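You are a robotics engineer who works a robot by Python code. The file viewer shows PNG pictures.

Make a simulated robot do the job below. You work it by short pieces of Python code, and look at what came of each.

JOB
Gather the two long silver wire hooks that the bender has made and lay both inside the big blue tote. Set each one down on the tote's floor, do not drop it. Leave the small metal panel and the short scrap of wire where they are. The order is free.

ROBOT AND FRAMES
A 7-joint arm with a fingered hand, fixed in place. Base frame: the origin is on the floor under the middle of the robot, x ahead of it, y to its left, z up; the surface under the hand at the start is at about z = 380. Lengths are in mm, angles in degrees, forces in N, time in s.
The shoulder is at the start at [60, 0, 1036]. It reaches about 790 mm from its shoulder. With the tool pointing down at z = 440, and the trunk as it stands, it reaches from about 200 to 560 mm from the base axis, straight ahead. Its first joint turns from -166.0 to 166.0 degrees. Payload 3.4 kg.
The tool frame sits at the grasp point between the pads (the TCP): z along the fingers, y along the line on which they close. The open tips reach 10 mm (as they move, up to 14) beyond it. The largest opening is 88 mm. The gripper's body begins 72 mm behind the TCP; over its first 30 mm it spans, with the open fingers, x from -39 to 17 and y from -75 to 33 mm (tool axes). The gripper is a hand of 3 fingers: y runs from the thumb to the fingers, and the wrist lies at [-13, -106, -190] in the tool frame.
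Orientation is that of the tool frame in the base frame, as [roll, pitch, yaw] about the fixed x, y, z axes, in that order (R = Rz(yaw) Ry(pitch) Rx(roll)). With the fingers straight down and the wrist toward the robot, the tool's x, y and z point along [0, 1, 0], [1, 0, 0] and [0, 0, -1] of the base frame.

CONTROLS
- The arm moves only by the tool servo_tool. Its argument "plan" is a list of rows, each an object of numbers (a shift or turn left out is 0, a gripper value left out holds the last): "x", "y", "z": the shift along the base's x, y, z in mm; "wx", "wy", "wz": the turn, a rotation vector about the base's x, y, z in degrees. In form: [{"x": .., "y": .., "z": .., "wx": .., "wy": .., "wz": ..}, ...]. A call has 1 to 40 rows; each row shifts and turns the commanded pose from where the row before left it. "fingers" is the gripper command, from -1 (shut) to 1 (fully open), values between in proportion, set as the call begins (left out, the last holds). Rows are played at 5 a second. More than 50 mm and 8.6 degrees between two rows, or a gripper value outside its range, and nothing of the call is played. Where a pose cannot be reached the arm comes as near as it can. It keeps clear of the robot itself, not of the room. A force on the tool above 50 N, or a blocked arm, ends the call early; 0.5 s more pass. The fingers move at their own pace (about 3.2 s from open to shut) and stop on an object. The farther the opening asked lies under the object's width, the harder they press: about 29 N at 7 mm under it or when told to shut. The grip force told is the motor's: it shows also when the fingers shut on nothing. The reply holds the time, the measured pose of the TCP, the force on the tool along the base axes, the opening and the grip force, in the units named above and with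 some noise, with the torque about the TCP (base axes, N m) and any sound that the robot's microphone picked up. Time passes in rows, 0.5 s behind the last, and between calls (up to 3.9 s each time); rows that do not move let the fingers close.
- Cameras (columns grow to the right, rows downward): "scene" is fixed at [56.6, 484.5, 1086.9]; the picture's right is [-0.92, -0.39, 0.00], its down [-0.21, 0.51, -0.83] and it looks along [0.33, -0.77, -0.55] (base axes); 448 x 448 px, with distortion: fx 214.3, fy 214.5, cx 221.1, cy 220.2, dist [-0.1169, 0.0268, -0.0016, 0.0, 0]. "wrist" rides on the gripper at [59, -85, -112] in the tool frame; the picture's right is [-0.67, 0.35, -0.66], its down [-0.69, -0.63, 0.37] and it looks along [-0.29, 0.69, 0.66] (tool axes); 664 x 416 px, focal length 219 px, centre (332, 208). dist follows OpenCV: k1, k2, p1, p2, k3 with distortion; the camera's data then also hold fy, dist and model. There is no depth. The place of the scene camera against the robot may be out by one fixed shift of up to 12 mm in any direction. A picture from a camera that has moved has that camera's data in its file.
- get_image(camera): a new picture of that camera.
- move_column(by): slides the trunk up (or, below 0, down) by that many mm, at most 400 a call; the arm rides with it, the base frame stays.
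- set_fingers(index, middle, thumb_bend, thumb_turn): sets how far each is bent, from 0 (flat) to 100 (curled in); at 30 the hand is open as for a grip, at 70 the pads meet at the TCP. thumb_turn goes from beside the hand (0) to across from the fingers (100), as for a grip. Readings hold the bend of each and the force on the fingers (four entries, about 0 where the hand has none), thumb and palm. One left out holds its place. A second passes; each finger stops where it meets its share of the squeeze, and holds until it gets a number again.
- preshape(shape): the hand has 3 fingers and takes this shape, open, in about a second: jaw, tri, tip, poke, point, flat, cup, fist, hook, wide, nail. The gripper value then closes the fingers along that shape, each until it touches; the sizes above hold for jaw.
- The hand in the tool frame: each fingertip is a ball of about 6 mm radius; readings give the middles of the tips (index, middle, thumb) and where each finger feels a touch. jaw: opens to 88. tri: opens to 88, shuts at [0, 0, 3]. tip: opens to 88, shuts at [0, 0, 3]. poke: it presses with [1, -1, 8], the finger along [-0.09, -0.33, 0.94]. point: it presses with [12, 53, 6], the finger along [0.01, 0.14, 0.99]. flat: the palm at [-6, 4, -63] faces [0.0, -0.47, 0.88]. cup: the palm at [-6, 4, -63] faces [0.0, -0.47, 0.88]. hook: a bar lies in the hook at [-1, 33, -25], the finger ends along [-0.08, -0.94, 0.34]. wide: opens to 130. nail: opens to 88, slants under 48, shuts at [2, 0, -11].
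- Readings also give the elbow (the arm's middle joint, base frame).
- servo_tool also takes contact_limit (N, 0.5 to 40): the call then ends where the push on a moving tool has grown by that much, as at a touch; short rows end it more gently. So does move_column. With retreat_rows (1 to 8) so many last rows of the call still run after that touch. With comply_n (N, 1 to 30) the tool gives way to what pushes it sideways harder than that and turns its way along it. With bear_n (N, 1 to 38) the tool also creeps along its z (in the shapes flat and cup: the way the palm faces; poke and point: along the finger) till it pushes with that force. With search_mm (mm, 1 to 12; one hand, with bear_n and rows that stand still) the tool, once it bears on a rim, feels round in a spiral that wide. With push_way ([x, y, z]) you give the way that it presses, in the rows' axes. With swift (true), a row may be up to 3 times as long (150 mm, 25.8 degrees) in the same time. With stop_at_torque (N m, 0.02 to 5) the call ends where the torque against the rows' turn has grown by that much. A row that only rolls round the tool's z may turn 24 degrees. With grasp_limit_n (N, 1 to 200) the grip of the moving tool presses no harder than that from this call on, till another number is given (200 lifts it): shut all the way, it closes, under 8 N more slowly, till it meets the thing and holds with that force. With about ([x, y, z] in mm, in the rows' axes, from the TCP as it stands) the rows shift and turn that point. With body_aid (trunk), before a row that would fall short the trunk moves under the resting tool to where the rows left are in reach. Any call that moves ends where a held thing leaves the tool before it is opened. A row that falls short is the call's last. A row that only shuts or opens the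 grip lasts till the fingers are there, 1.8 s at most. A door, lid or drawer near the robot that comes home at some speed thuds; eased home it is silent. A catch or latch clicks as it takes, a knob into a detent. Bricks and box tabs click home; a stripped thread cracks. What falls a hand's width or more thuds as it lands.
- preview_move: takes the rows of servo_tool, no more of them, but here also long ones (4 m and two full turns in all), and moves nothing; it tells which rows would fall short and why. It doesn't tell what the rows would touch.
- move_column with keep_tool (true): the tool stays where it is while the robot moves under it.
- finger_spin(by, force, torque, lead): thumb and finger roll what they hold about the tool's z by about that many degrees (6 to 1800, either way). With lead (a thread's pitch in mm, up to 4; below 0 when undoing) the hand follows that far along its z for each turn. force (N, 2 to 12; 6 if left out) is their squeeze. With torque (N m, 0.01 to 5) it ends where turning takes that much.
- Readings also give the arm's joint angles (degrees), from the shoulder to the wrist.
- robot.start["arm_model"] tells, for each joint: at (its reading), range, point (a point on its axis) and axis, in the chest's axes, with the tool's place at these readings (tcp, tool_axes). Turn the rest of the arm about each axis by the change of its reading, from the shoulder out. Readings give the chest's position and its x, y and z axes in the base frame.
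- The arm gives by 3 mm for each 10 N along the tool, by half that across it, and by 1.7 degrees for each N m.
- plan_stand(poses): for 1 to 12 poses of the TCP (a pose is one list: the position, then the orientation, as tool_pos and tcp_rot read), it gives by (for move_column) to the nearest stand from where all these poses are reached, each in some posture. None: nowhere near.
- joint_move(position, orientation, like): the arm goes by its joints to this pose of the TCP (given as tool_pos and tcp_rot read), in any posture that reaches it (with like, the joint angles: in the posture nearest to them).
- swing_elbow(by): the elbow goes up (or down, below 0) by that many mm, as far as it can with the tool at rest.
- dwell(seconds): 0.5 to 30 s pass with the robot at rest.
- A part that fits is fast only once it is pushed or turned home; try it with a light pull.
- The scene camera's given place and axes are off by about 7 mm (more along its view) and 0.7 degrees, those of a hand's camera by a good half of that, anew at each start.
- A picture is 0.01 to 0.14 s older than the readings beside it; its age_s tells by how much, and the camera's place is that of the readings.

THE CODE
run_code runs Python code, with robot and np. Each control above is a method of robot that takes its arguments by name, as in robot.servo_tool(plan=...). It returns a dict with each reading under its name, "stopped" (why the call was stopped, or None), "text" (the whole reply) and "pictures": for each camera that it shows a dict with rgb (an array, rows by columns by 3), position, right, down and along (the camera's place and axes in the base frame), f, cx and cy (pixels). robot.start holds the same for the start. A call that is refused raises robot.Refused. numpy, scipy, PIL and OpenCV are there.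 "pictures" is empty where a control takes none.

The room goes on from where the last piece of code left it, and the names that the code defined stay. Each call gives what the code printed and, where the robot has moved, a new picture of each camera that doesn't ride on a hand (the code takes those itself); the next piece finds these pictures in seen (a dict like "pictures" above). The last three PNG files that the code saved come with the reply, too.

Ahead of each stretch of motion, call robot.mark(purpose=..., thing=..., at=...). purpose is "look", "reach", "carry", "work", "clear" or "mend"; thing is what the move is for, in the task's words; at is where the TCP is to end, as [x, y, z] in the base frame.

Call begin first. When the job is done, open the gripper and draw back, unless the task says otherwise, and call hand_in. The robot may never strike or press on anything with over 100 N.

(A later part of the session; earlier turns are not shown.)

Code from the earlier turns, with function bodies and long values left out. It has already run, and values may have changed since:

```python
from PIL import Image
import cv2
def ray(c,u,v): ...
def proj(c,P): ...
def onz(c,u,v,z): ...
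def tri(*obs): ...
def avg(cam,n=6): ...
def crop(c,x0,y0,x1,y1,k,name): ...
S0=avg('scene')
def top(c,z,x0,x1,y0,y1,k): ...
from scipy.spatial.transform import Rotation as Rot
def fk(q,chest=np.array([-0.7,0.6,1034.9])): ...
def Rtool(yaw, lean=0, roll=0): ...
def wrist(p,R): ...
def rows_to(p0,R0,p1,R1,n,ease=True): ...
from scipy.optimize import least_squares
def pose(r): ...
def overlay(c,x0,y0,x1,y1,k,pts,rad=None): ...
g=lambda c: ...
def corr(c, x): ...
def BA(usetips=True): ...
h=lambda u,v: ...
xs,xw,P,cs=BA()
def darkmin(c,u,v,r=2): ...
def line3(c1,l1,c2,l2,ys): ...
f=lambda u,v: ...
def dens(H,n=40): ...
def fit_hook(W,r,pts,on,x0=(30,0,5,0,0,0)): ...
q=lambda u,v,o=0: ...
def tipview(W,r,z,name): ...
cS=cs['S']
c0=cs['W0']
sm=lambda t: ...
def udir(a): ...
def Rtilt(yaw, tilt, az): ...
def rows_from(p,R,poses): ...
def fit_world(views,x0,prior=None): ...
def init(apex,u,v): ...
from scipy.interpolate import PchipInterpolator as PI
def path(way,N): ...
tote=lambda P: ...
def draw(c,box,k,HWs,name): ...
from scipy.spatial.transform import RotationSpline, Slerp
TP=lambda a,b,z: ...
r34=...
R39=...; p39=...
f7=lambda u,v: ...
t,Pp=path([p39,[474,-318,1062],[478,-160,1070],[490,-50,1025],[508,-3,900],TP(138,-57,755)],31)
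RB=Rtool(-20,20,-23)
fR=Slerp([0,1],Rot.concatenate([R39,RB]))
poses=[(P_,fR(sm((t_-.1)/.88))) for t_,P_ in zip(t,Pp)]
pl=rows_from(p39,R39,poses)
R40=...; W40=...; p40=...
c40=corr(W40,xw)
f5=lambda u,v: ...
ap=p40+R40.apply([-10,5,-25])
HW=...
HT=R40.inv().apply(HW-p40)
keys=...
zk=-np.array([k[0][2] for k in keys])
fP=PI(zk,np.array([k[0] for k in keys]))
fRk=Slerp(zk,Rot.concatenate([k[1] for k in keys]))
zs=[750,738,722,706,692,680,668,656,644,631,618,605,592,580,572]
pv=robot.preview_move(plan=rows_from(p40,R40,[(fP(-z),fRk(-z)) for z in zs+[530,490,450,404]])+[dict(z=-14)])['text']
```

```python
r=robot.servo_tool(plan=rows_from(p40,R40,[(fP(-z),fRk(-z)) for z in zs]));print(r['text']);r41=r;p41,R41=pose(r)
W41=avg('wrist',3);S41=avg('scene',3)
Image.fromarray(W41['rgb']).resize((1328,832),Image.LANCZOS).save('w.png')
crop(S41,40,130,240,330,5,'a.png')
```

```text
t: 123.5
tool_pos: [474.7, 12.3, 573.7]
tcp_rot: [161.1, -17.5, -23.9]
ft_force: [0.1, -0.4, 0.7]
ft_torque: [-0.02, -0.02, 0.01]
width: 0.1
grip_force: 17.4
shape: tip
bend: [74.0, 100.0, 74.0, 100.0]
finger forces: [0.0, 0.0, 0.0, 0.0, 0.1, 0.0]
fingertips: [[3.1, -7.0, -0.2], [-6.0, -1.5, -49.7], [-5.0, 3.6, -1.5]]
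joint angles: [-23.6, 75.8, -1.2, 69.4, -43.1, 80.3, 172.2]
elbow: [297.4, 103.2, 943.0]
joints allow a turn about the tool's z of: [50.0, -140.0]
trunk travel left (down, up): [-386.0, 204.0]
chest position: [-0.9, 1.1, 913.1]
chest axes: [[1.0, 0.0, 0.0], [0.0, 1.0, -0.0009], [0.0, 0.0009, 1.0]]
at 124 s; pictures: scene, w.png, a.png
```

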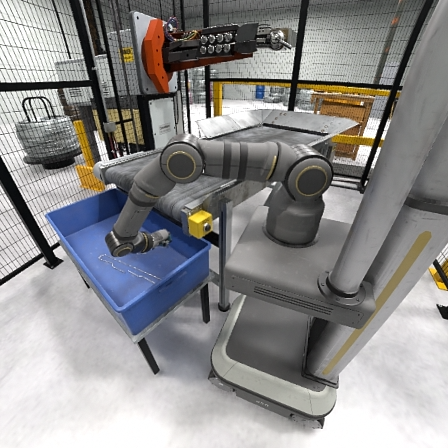

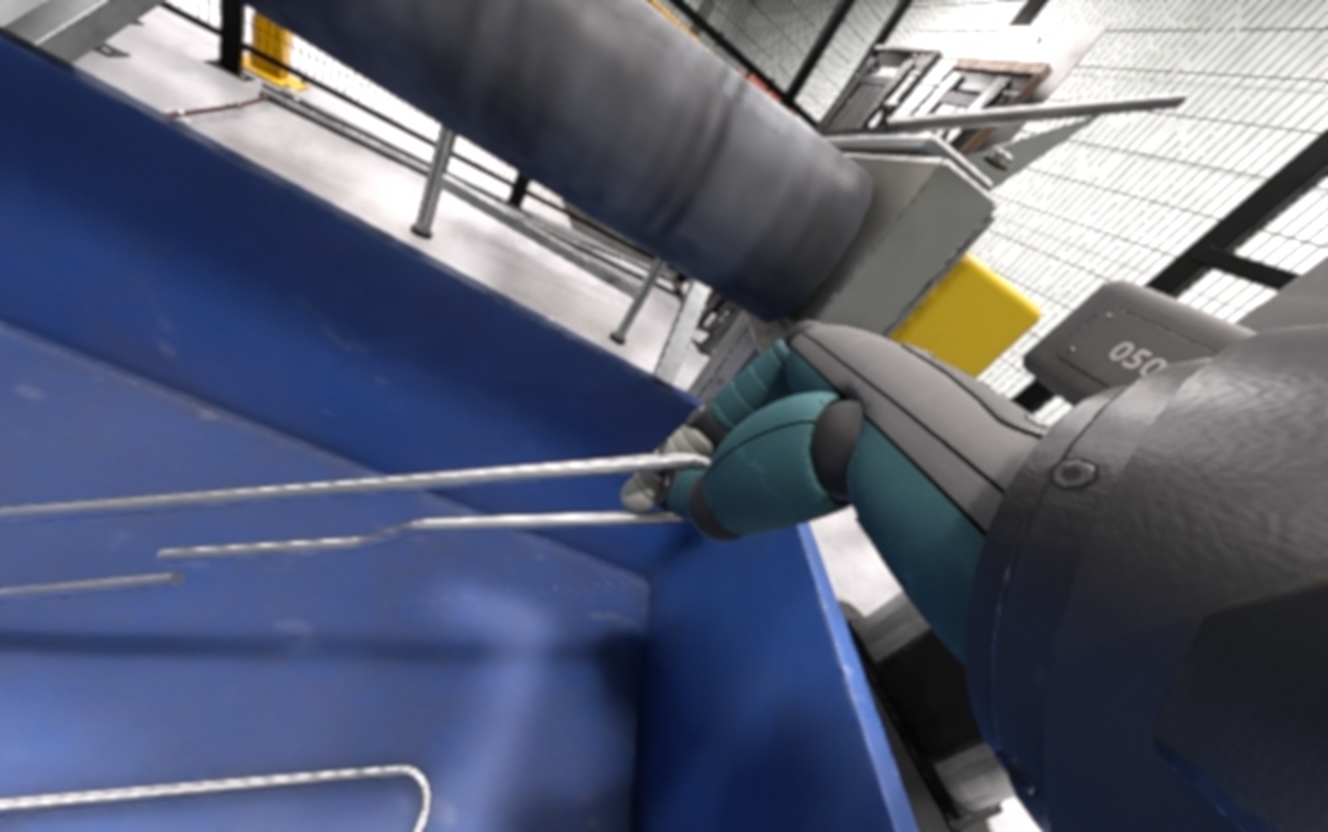

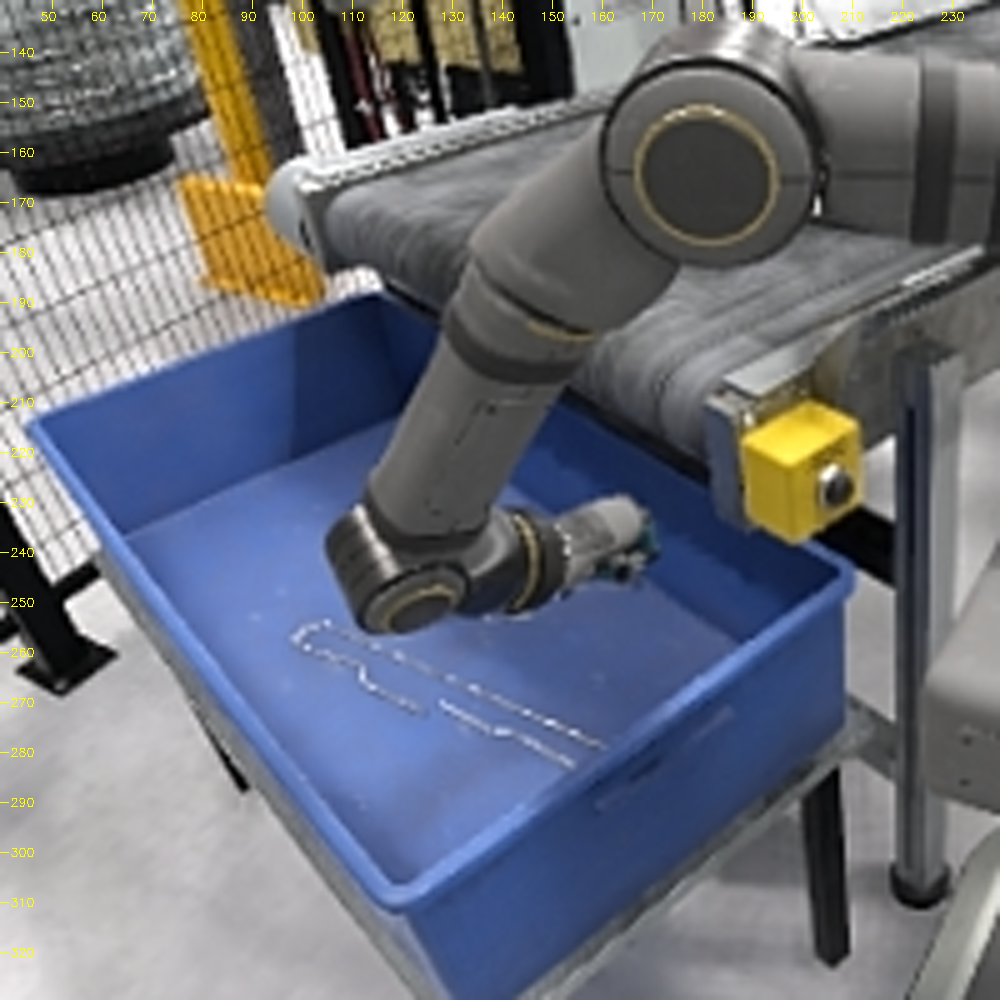

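```python
c41=corr(W41,xw)
ap=p41+R41.apply([-16,5,-18])
x41,HW=fit_world([(c41,{0:h(158,554),19:h(180,578),1:h(362,542),2:h(412,525)},[h(0,513),h(300,489),h(640,462),h(600,518),h(500,521),h(0,591)])],init(ap,[.84,-.1,-.53],[-.53,.2,-.83]),ap)
HT=R41.inv().apply(HW-p41);print(HT[[3,4,5,6,7,8,9]].round().tolist())
Rf=Rtool(-27,12,-8);Pf=TP(130,-98,445)
t,Pp=path([p41,TP(114,-76,505),Pf],9)
fR=Slerp([0,1],Rot.concatenate([R41,Rf]))
pl=rows_from(p41,R41,[(P_,fR(t_)) for t_,P_ in zip(t,Pp)])
print(robot.preview_move(plan=pl)['text'])
def ik(P,R,q0,chest):
    def res(q):
        p,A,_=fk(q,chest);return np.r_[p-P,np.degrees((Rot.from_matrix(A)*R.inv()).as_rotvec())*3,(q[2]-q0[2])*.3]
    return least_squares(res,np.array(q0,float)).x
ch=np.array(r41['chest position'])
for q3 in (-10,0,8):
    q0=list(r41['joint angles']);q0[2]=q3
    qf=ik(Pf,Rf,q0,ch);o=fk(qf,ch-[0,0,54])[2]
    seg=np.vstack([np.linspace(o[3],o[4],20),np.linspace(o[4],o[5],40)])
    obst=np.array([[x,y,z] for x,y in ((374,-7),(342,-5),(396,-25),(417,-34)) for z in np.arange(615,716,10)])
    rim=np.array([TP(-5,b,550) for b in range(-180,181,10)])
    print(qf.round(),o[3].round(),o[5].round(),'box',np.linalg.norm(seg[:,None]-obst,axis=2).min().round(),'rim',np.linalg.norm(seg[:,None]-rim,axis=2).min().round())
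o=fk(r34['joint angles'],np.array(r34['chest position']))[2];seg=np.vstack([np.linspace(o[3],o[4],20),np.linspace(o[4],o[5],40)])
print('first time: box',np.linalg.norm(seg[:,None]-obst,axis=2).min().round(),'rim',np.linalg.norm(seg[:,None]-rim,axis=2).min().round())
o=fk(r41['joint angles'],ch)[2];m=(o[4]*.7+o[5]*.3);print('mm per px at forearm',((m-cS['position'])@cS['along'])/214,proj(cS,m))
```

```text
rms 0.85 near [457.   24.1 591.6] far [767.3 -27.9 393.7] lowest 386.0 u [ 0.84 -0.14 -0.53] v [-0.54 -0.04 -0.84]
[[-17.0, -2.0, -3.0], [-20.0, 1.0, -9.0], [-19.0, 3.0, -16.0], [-15.0, 4.0, -23.0], [-7.0, 3.0, -28.0], [1.0, -0.0, -27.0], [6.0, -4.0, -23.0]]
every row is in reach
fingertips at the last pose, as now bent (base frame): [[503.0, -30.0, 444.0], [486.0, -20.0, 490.0], [491.0, -36.0, 445.0]]
[-18.  98. -10.  47. -32.  66. 159.] [302.  75. 789.] [509. 107. 557.] box 99.0 rim 91.0
[-13.  98.   0.  47. -44.  68. 163.] [306.  59. 790.] [509. 107. 557.] box 86.0 rim 93.0
[ -9.  98.   8.  47. -54.  71. 165.] [309.  46. 790.] [509. 107. 557.] box 74.0 rim 94.0
first time: box 98.0 rim 88.0
mm per px at forearm 2.3938725505636276 [137.31480816 204.16485545]
at 124 s; pictures: scene
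```

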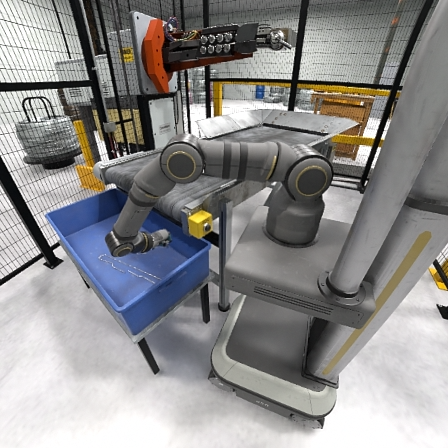

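```python
robot.mark(purpose='carry',thing='second long silver wire hook',at=[float(Pf[0]),float(Pf[1]),392])
r=robot.servo_tool(plan=pl);print(r['text'])
if r['stopped'] is None and r['ft_force'][2]<2.5 and r['elbow'][1]>40:
    r=robot.move_column(by=-57,contact_limit=3);print(r['text'])
r42=r;p42,R42=pose(r)
W42=avg('wrist',3);S42=avg('scene',3)
Image.fromarray(W42['rgb']).resize((1328,832),Image.LANCZOS).save('w.png')
crop(S42,40,150,240,350,5,'a.png')
```

```text
t: 126.0
tool_pos: [495.5, -36.2, 442.6]
tcp_rot: [171.9, -11.4, -25.5]
ft_force: [-0.2, -0.7, -0.6]
ft_torque: [-0.03, -0.01, 0.01]
width: 0.1
grip_force: 18.3
shape: tip
bend: [76.0, 100.0, 76.0, 100.0]
finger forces: [0.0, 3.2, 0.0, 0.0, 5.3, 0.1]
fingertips: [[4.1, -7.4, -1.8], [-7.1, -2.1, -49.4], [-3.9, 4.3, -1.7]]
touch: [-, [-4.2, -1.3, -29.1], [-2.9, -3.0, -22.8]]
joint angles: [-13.6, 98.1, -1.5, 46.3, -42.0, 67.7, 161.6]
elbow: [305.4, 59.1, 842.5]
joints allow a turn about the tool's z of: [20.0, -70.0]
trunk travel left (down, up): [-386.0, 204.0]
chest position: [-0.8, 1.0, 913.1]
chest axes: [[1.0, 0.0, -0.0001], [0.0, 1.0, -0.0007], [0.0001, 0.0007, 1.0]]
t: 129.8
tool_pos: [496.9, -35.8, 392.6]
tcp_rot: [171.9, -11.5, -25.5]
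ft_force: [0.7, -0.6, -0.1]
ft_torque: [0.0, 0.0, -0.06]
width: 0.1
grip_force: 13.6
shape: tip
bend: [75.0, 100.0, 73.0, 100.0]
finger forces: [0.1, 5.7, 0.0, 0.1, 5.0, 0.0]
fingertips: [[4.2, -7.8, -1.2], [-7.1, -2.1, -49.4], [-4.4, 4.1, -1.0]]
touch: [-, [-4.5, 1.1, -29.4], [-5.9, -3.4, -21.3]]
joint angles: [-12.8, 98.8, 0.0, 45.3, -43.8, 68.4, 161.9]
elbow: [307.0, 56.7, 788.6]
trunk travel left (down, up): [-337.0, 253.0]
chest position: [-0.6, 1.2, 865.1]
chest axes: [[1.0, 0.0, -0.0001], [0.0, 1.0, -0.0007], [0.0001, 0.0007, 1.0]]
stopped: the force on the tool changed by as much as was asked; the commanded pose is now the measured one
at 130 s; pictures: scene, w.png, a.png
```

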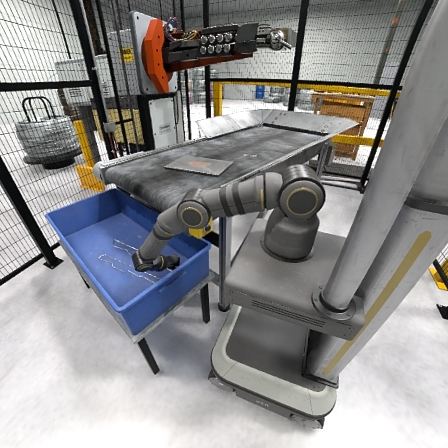

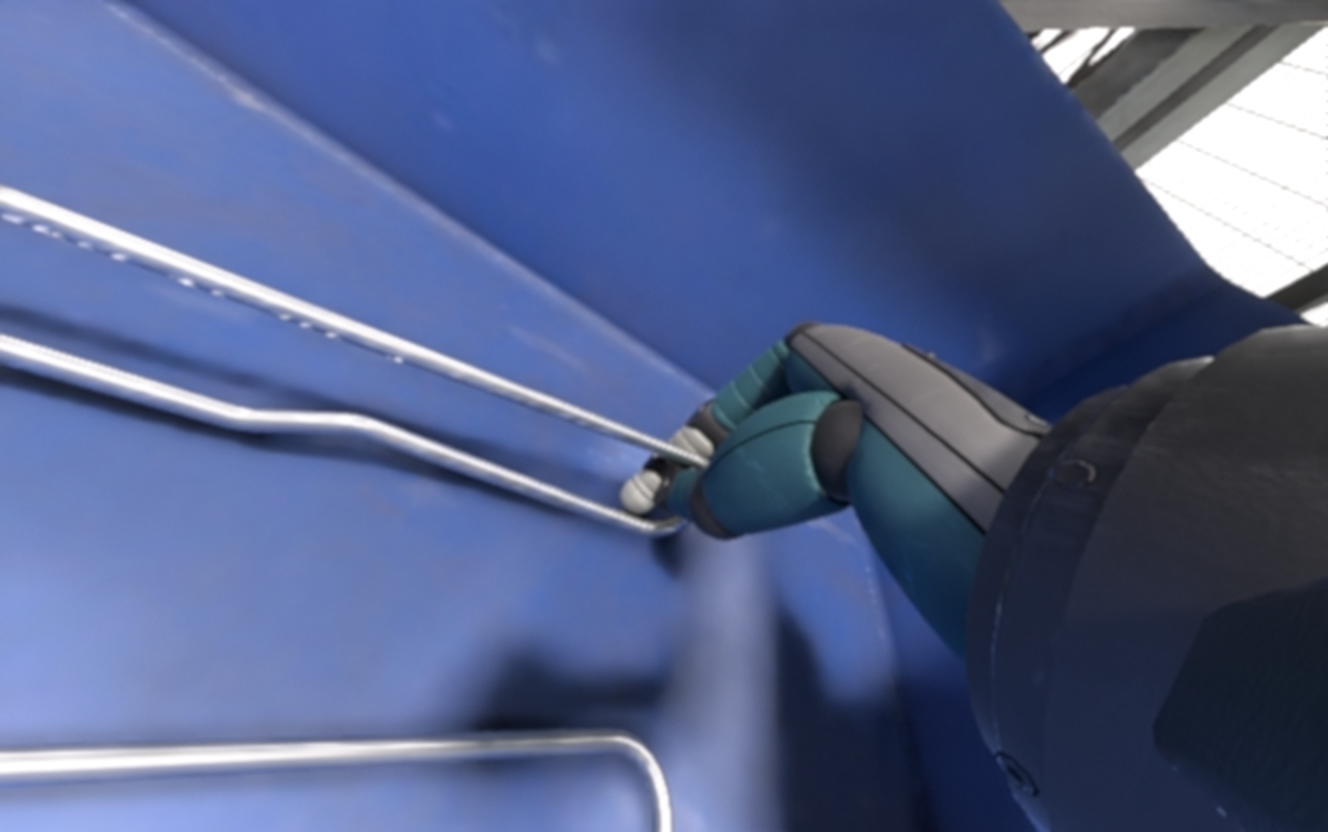

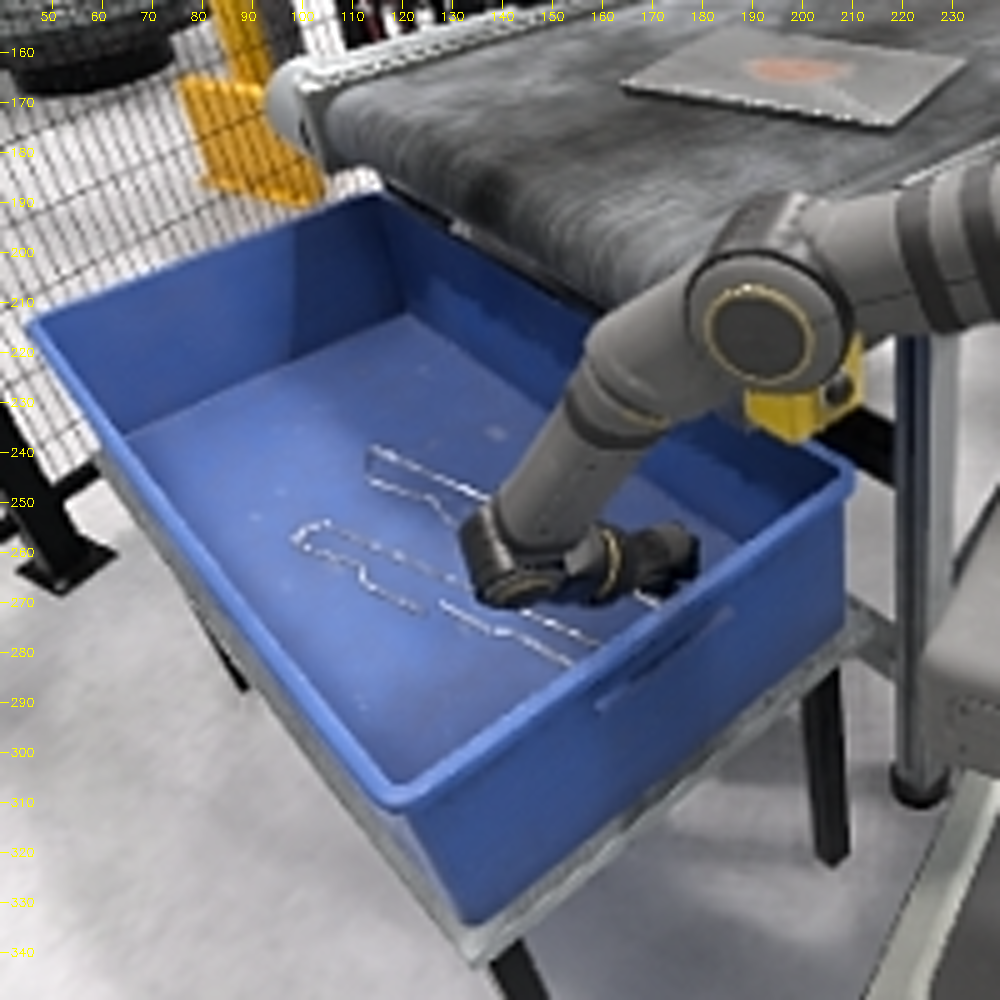

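```python
robot.mark(purpose='clear',thing='second long silver wire hook',at=[470,50,850])
r=robot.servo_tool(plan=[dict(z=z) for z in (.5,.8,.8,.8,.8,.8,.7,.7,.6,.4)],fingers=0.1);print(r['text']);r43=r;p43,R43=pose(r)
W43=avg('wrist',3);S43=avg('scene',3)
Image.fromarray(W43['rgb']).resize((1328,832),Image.LANCZOS).save('w.png')
crop(S43,40,150,240,350,5,'a.png')
```

```text
t: 133.5
tool_pos: [497.0, -36.3, 398.8]
tcp_rot: [171.9, -11.4, -25.5]
ft_force: [0.2, 1.0, 0.3]
ft_torque: [0.0, 0.01, -0.01]
width: 47.2
grip_force: 0.1
shape: tip
bend: [48.0, 93.0, 50.0, 100.0]
finger forces: [0.0, 0.1, 0.0, 0.0, 0.1, 0.0]
fingertips: [[-0.1, 30.1, 2.9], [-6.7, -3.1, -40.3], [0.4, -29.2, 1.1]]
joint angles: [-12.8, 97.0, -0.1, 47.5, -43.7, 68.0, 162.1]
elbow: [306.8, 55.8, 802.1]
joints allow a turn about the tool's z of: [30.0, -70.0]
trunk travel left (down, up): [-337.0, 253.0]
chest position: [-0.6, 1.2, 865.1]
chest axes: [[1.0, 0.0, -0.0001], [0.0, 1.0, -0.0007], [0.0001, 0.0007, 1.0]]
at 134 s; pictures: scene, w.png, a.png
```

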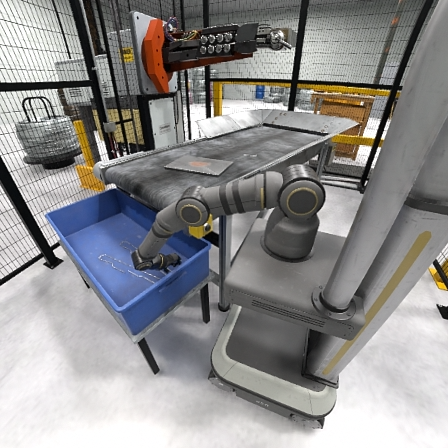

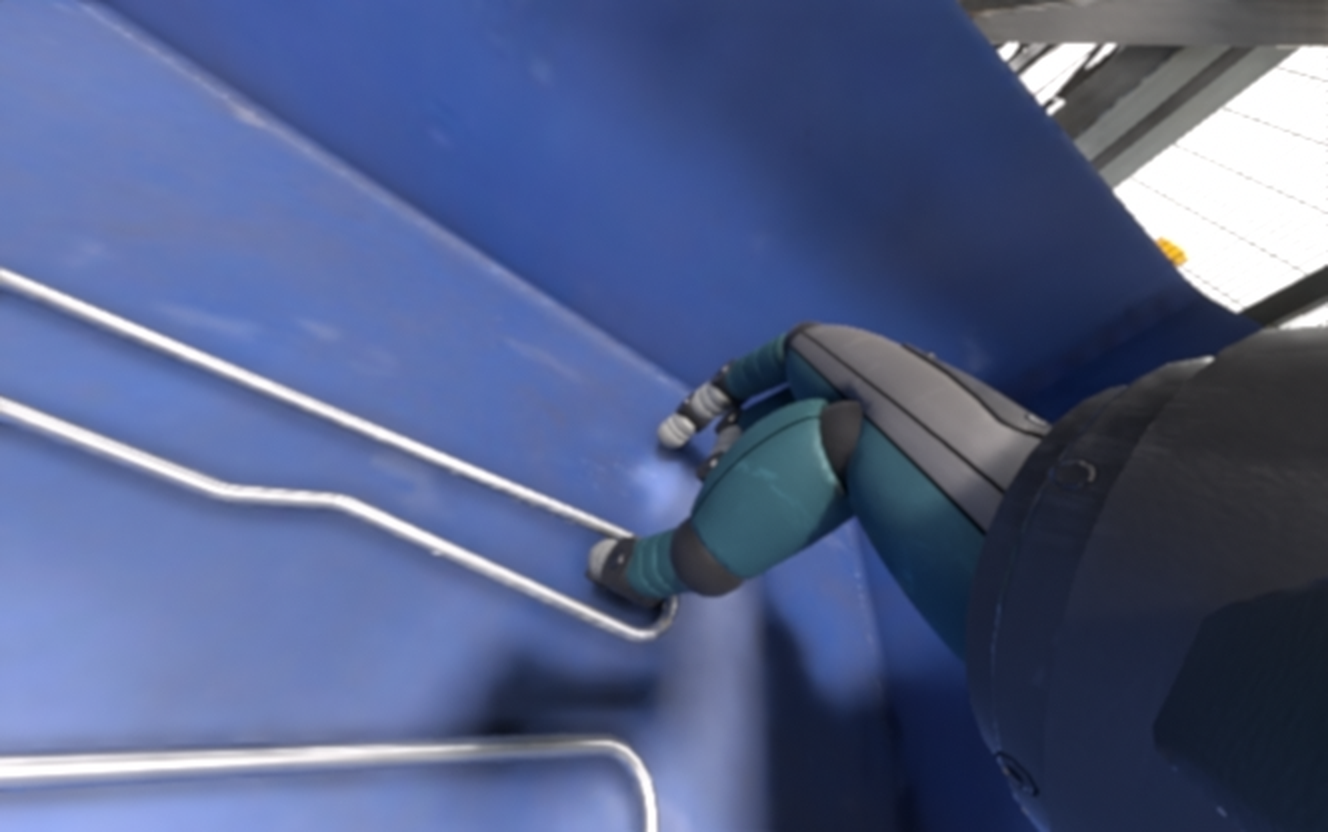

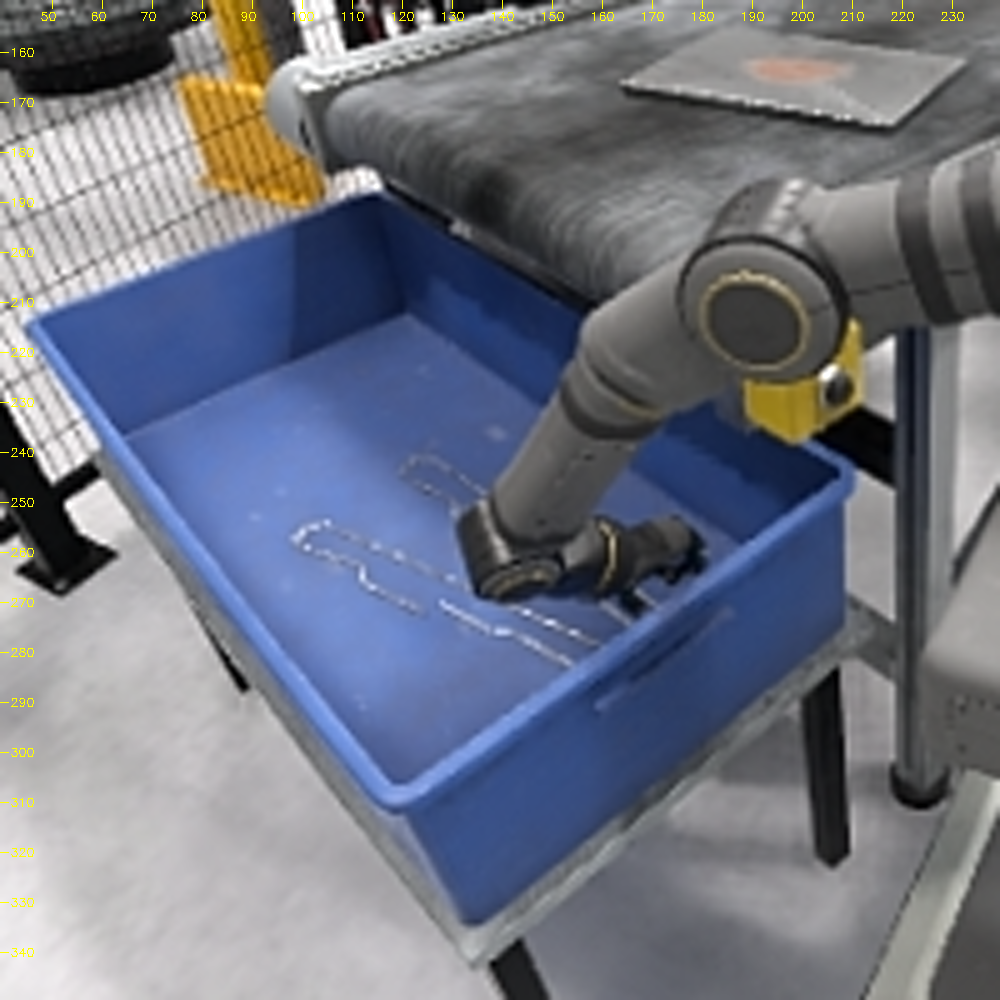

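```python
end=np.array([460,60,850.])
t,Pp=path([p43,p43+[0,0,25],TP(125,-35,510),TP(108,-18,680),end],20)
fR=Slerp([0,1],Rot.concatenate([R43,Rtool(0,6,0)]))
pl=rows_from(p43,R43,[(P_,fR(sm(t_/.7))) for t_,P_ in zip(t,Pp)])
pv=robot.preview_move(plan=pl)['text'];print(pv)
if 'every row' in pv:
    robot.mark(purpose='clear',thing='second long silver wire hook',at=end.tolist())
    r=robot.servo_tool(plan=pl,fingers=1);print(r['text'])
    SF=avg('scene',5);WF=avg('wrist',4)
    Image.fromarray(np.hstack([cv2.resize(c['rgb'][135:350,35:275],None,fx=4,fy=4,interpolation=cv2.INTER_CUBIC) for c in (S0,SF)])).save('a.png')
    Image.fromarray(WF['rgb']).resize((1328,832),Image.LANCZOS).save('w.png')
    Image.fromarray(np.hstack([top(corr(WF,xw),386,330,1000,-300,300,1.2),top(corr(SF,xs),386,330,1000,-300,300,1.2)])).save('t.png')
```

```text
every row is in reach
fingertips at the last pose, as now bent (base frame): [[460.0, 31.0, 847.0], [448.0, 63.0, 890.0], [460.0, 91.0, 849.0]]
t: 138.0
tool_pos: [458.8, 61.0, 852.9]
tcp_rot: [-179.9, -6.3, 0.0]
ft_force: [0.5, 0.5, 0.8]
ft_torque: [0.02, 0.01, -0.01]
width: 77.3
grip_force: 0.0
shape: tip
bend: [31.0, 93.0, 34.0, 97.0]
finger forces: [0.0, 0.0, 0.0, 0.1, 0.0, 0.1]
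fingertips: [[0.3, 49.3, 1.8], [-6.7, -3.1, -40.3], [-0.1, -50.1, 1.6]]
joint angles: [-16.6, 14.3, 8.9, 94.7, -37.7, 85.3, 125.6]
elbow: [150.9, 32.4, 1108.4]
joints allow a turn about the tool's z of: [70.0, -90.0]
trunk travel left (down, up): [-337.0, 253.0]
chest position: [-0.8, -0.1, 862.9]
chest axes: [[1.0, 0.0, 0.0003], [0.0, 1.0, -0.0008], [-0.0003, 0.0008, 1.0]]
at 143 s; pictures: scene, a.png, w.png, t.png
```

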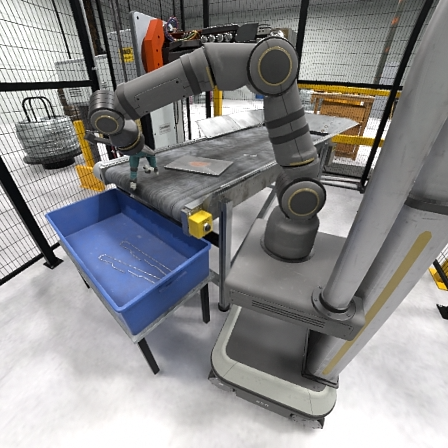

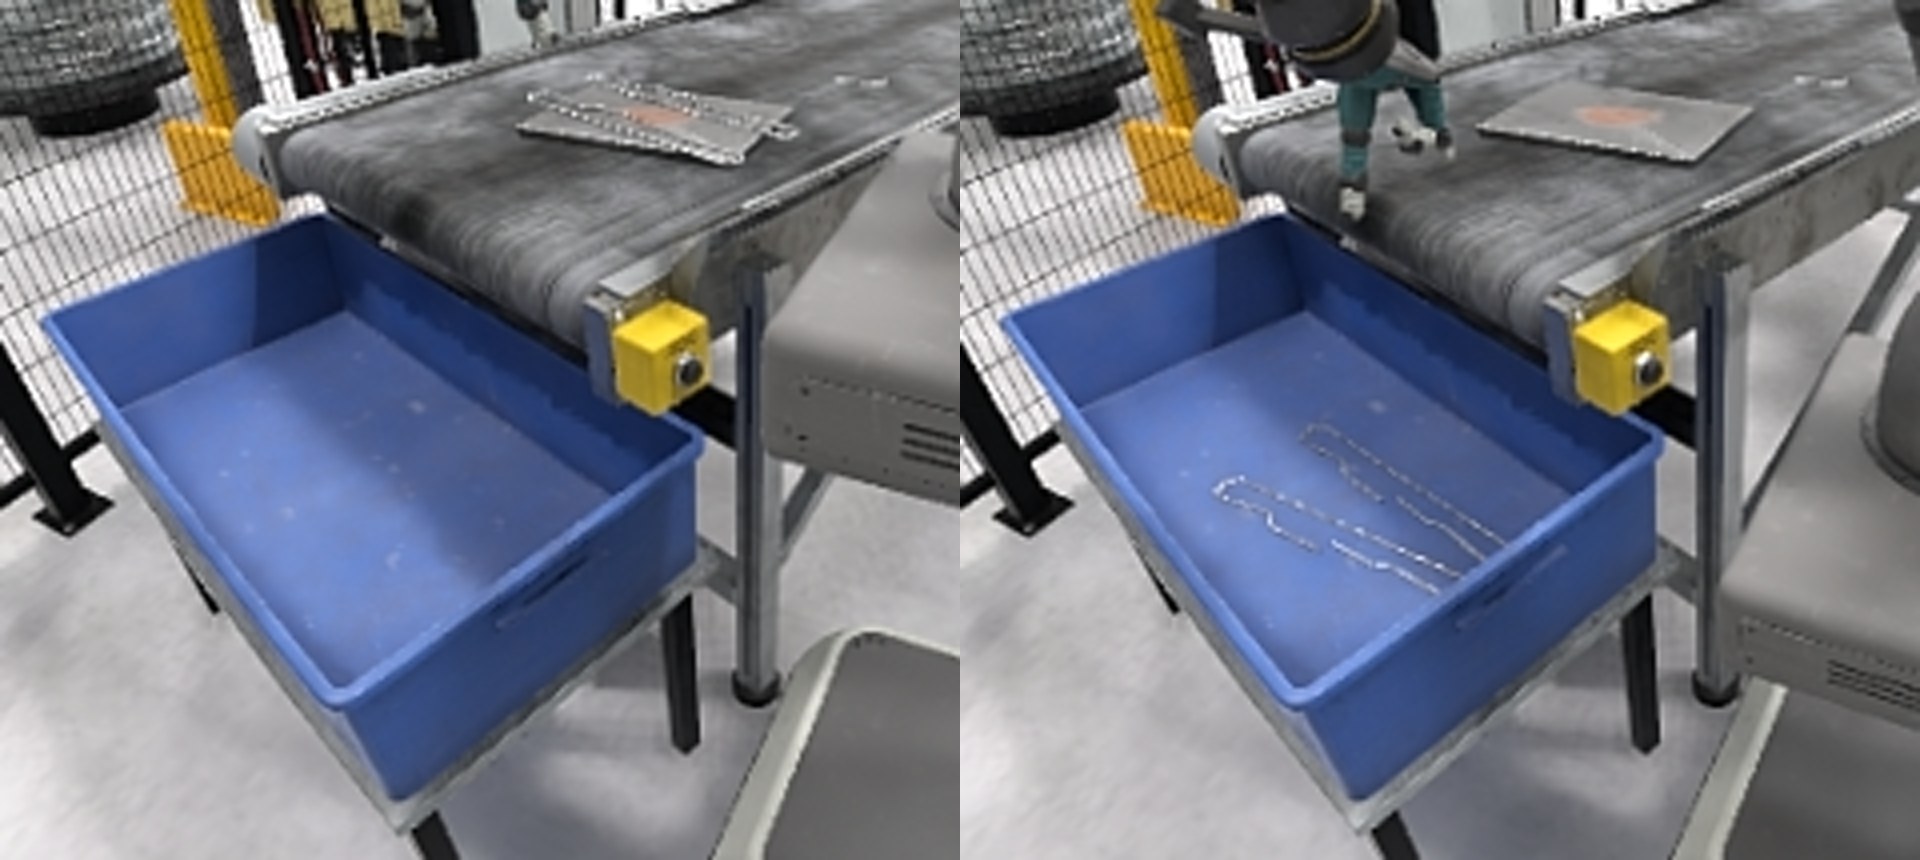

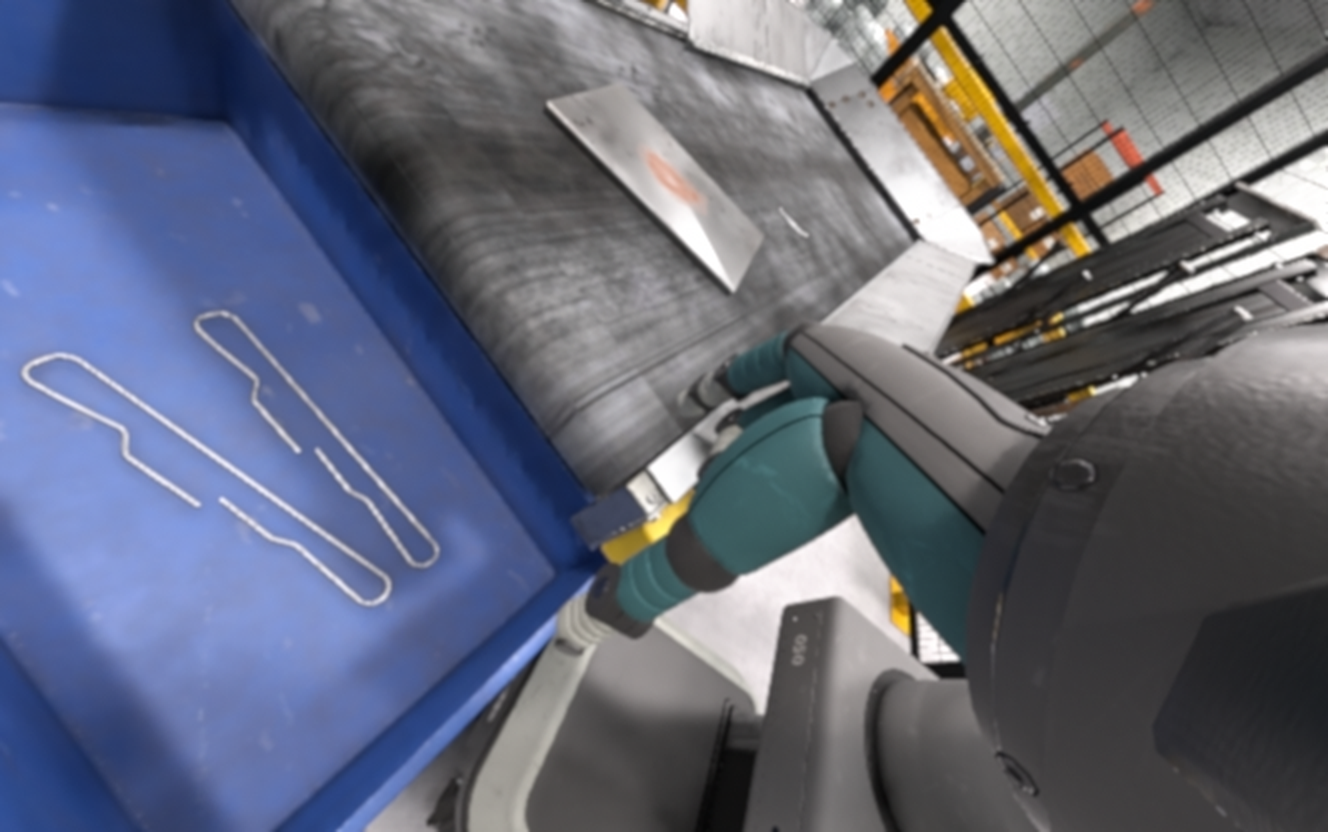

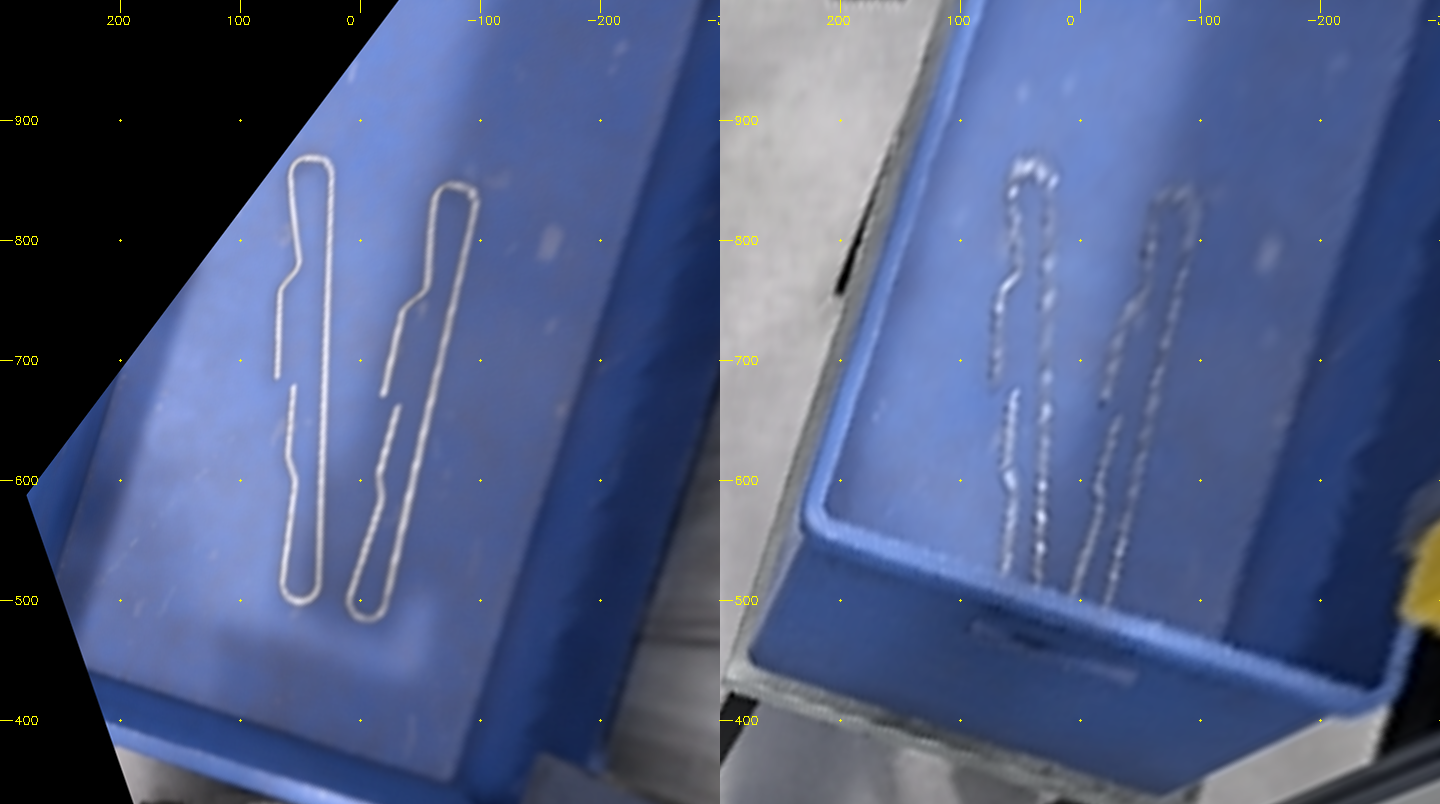

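Request:
hand_in()

```text
Handed in.
```

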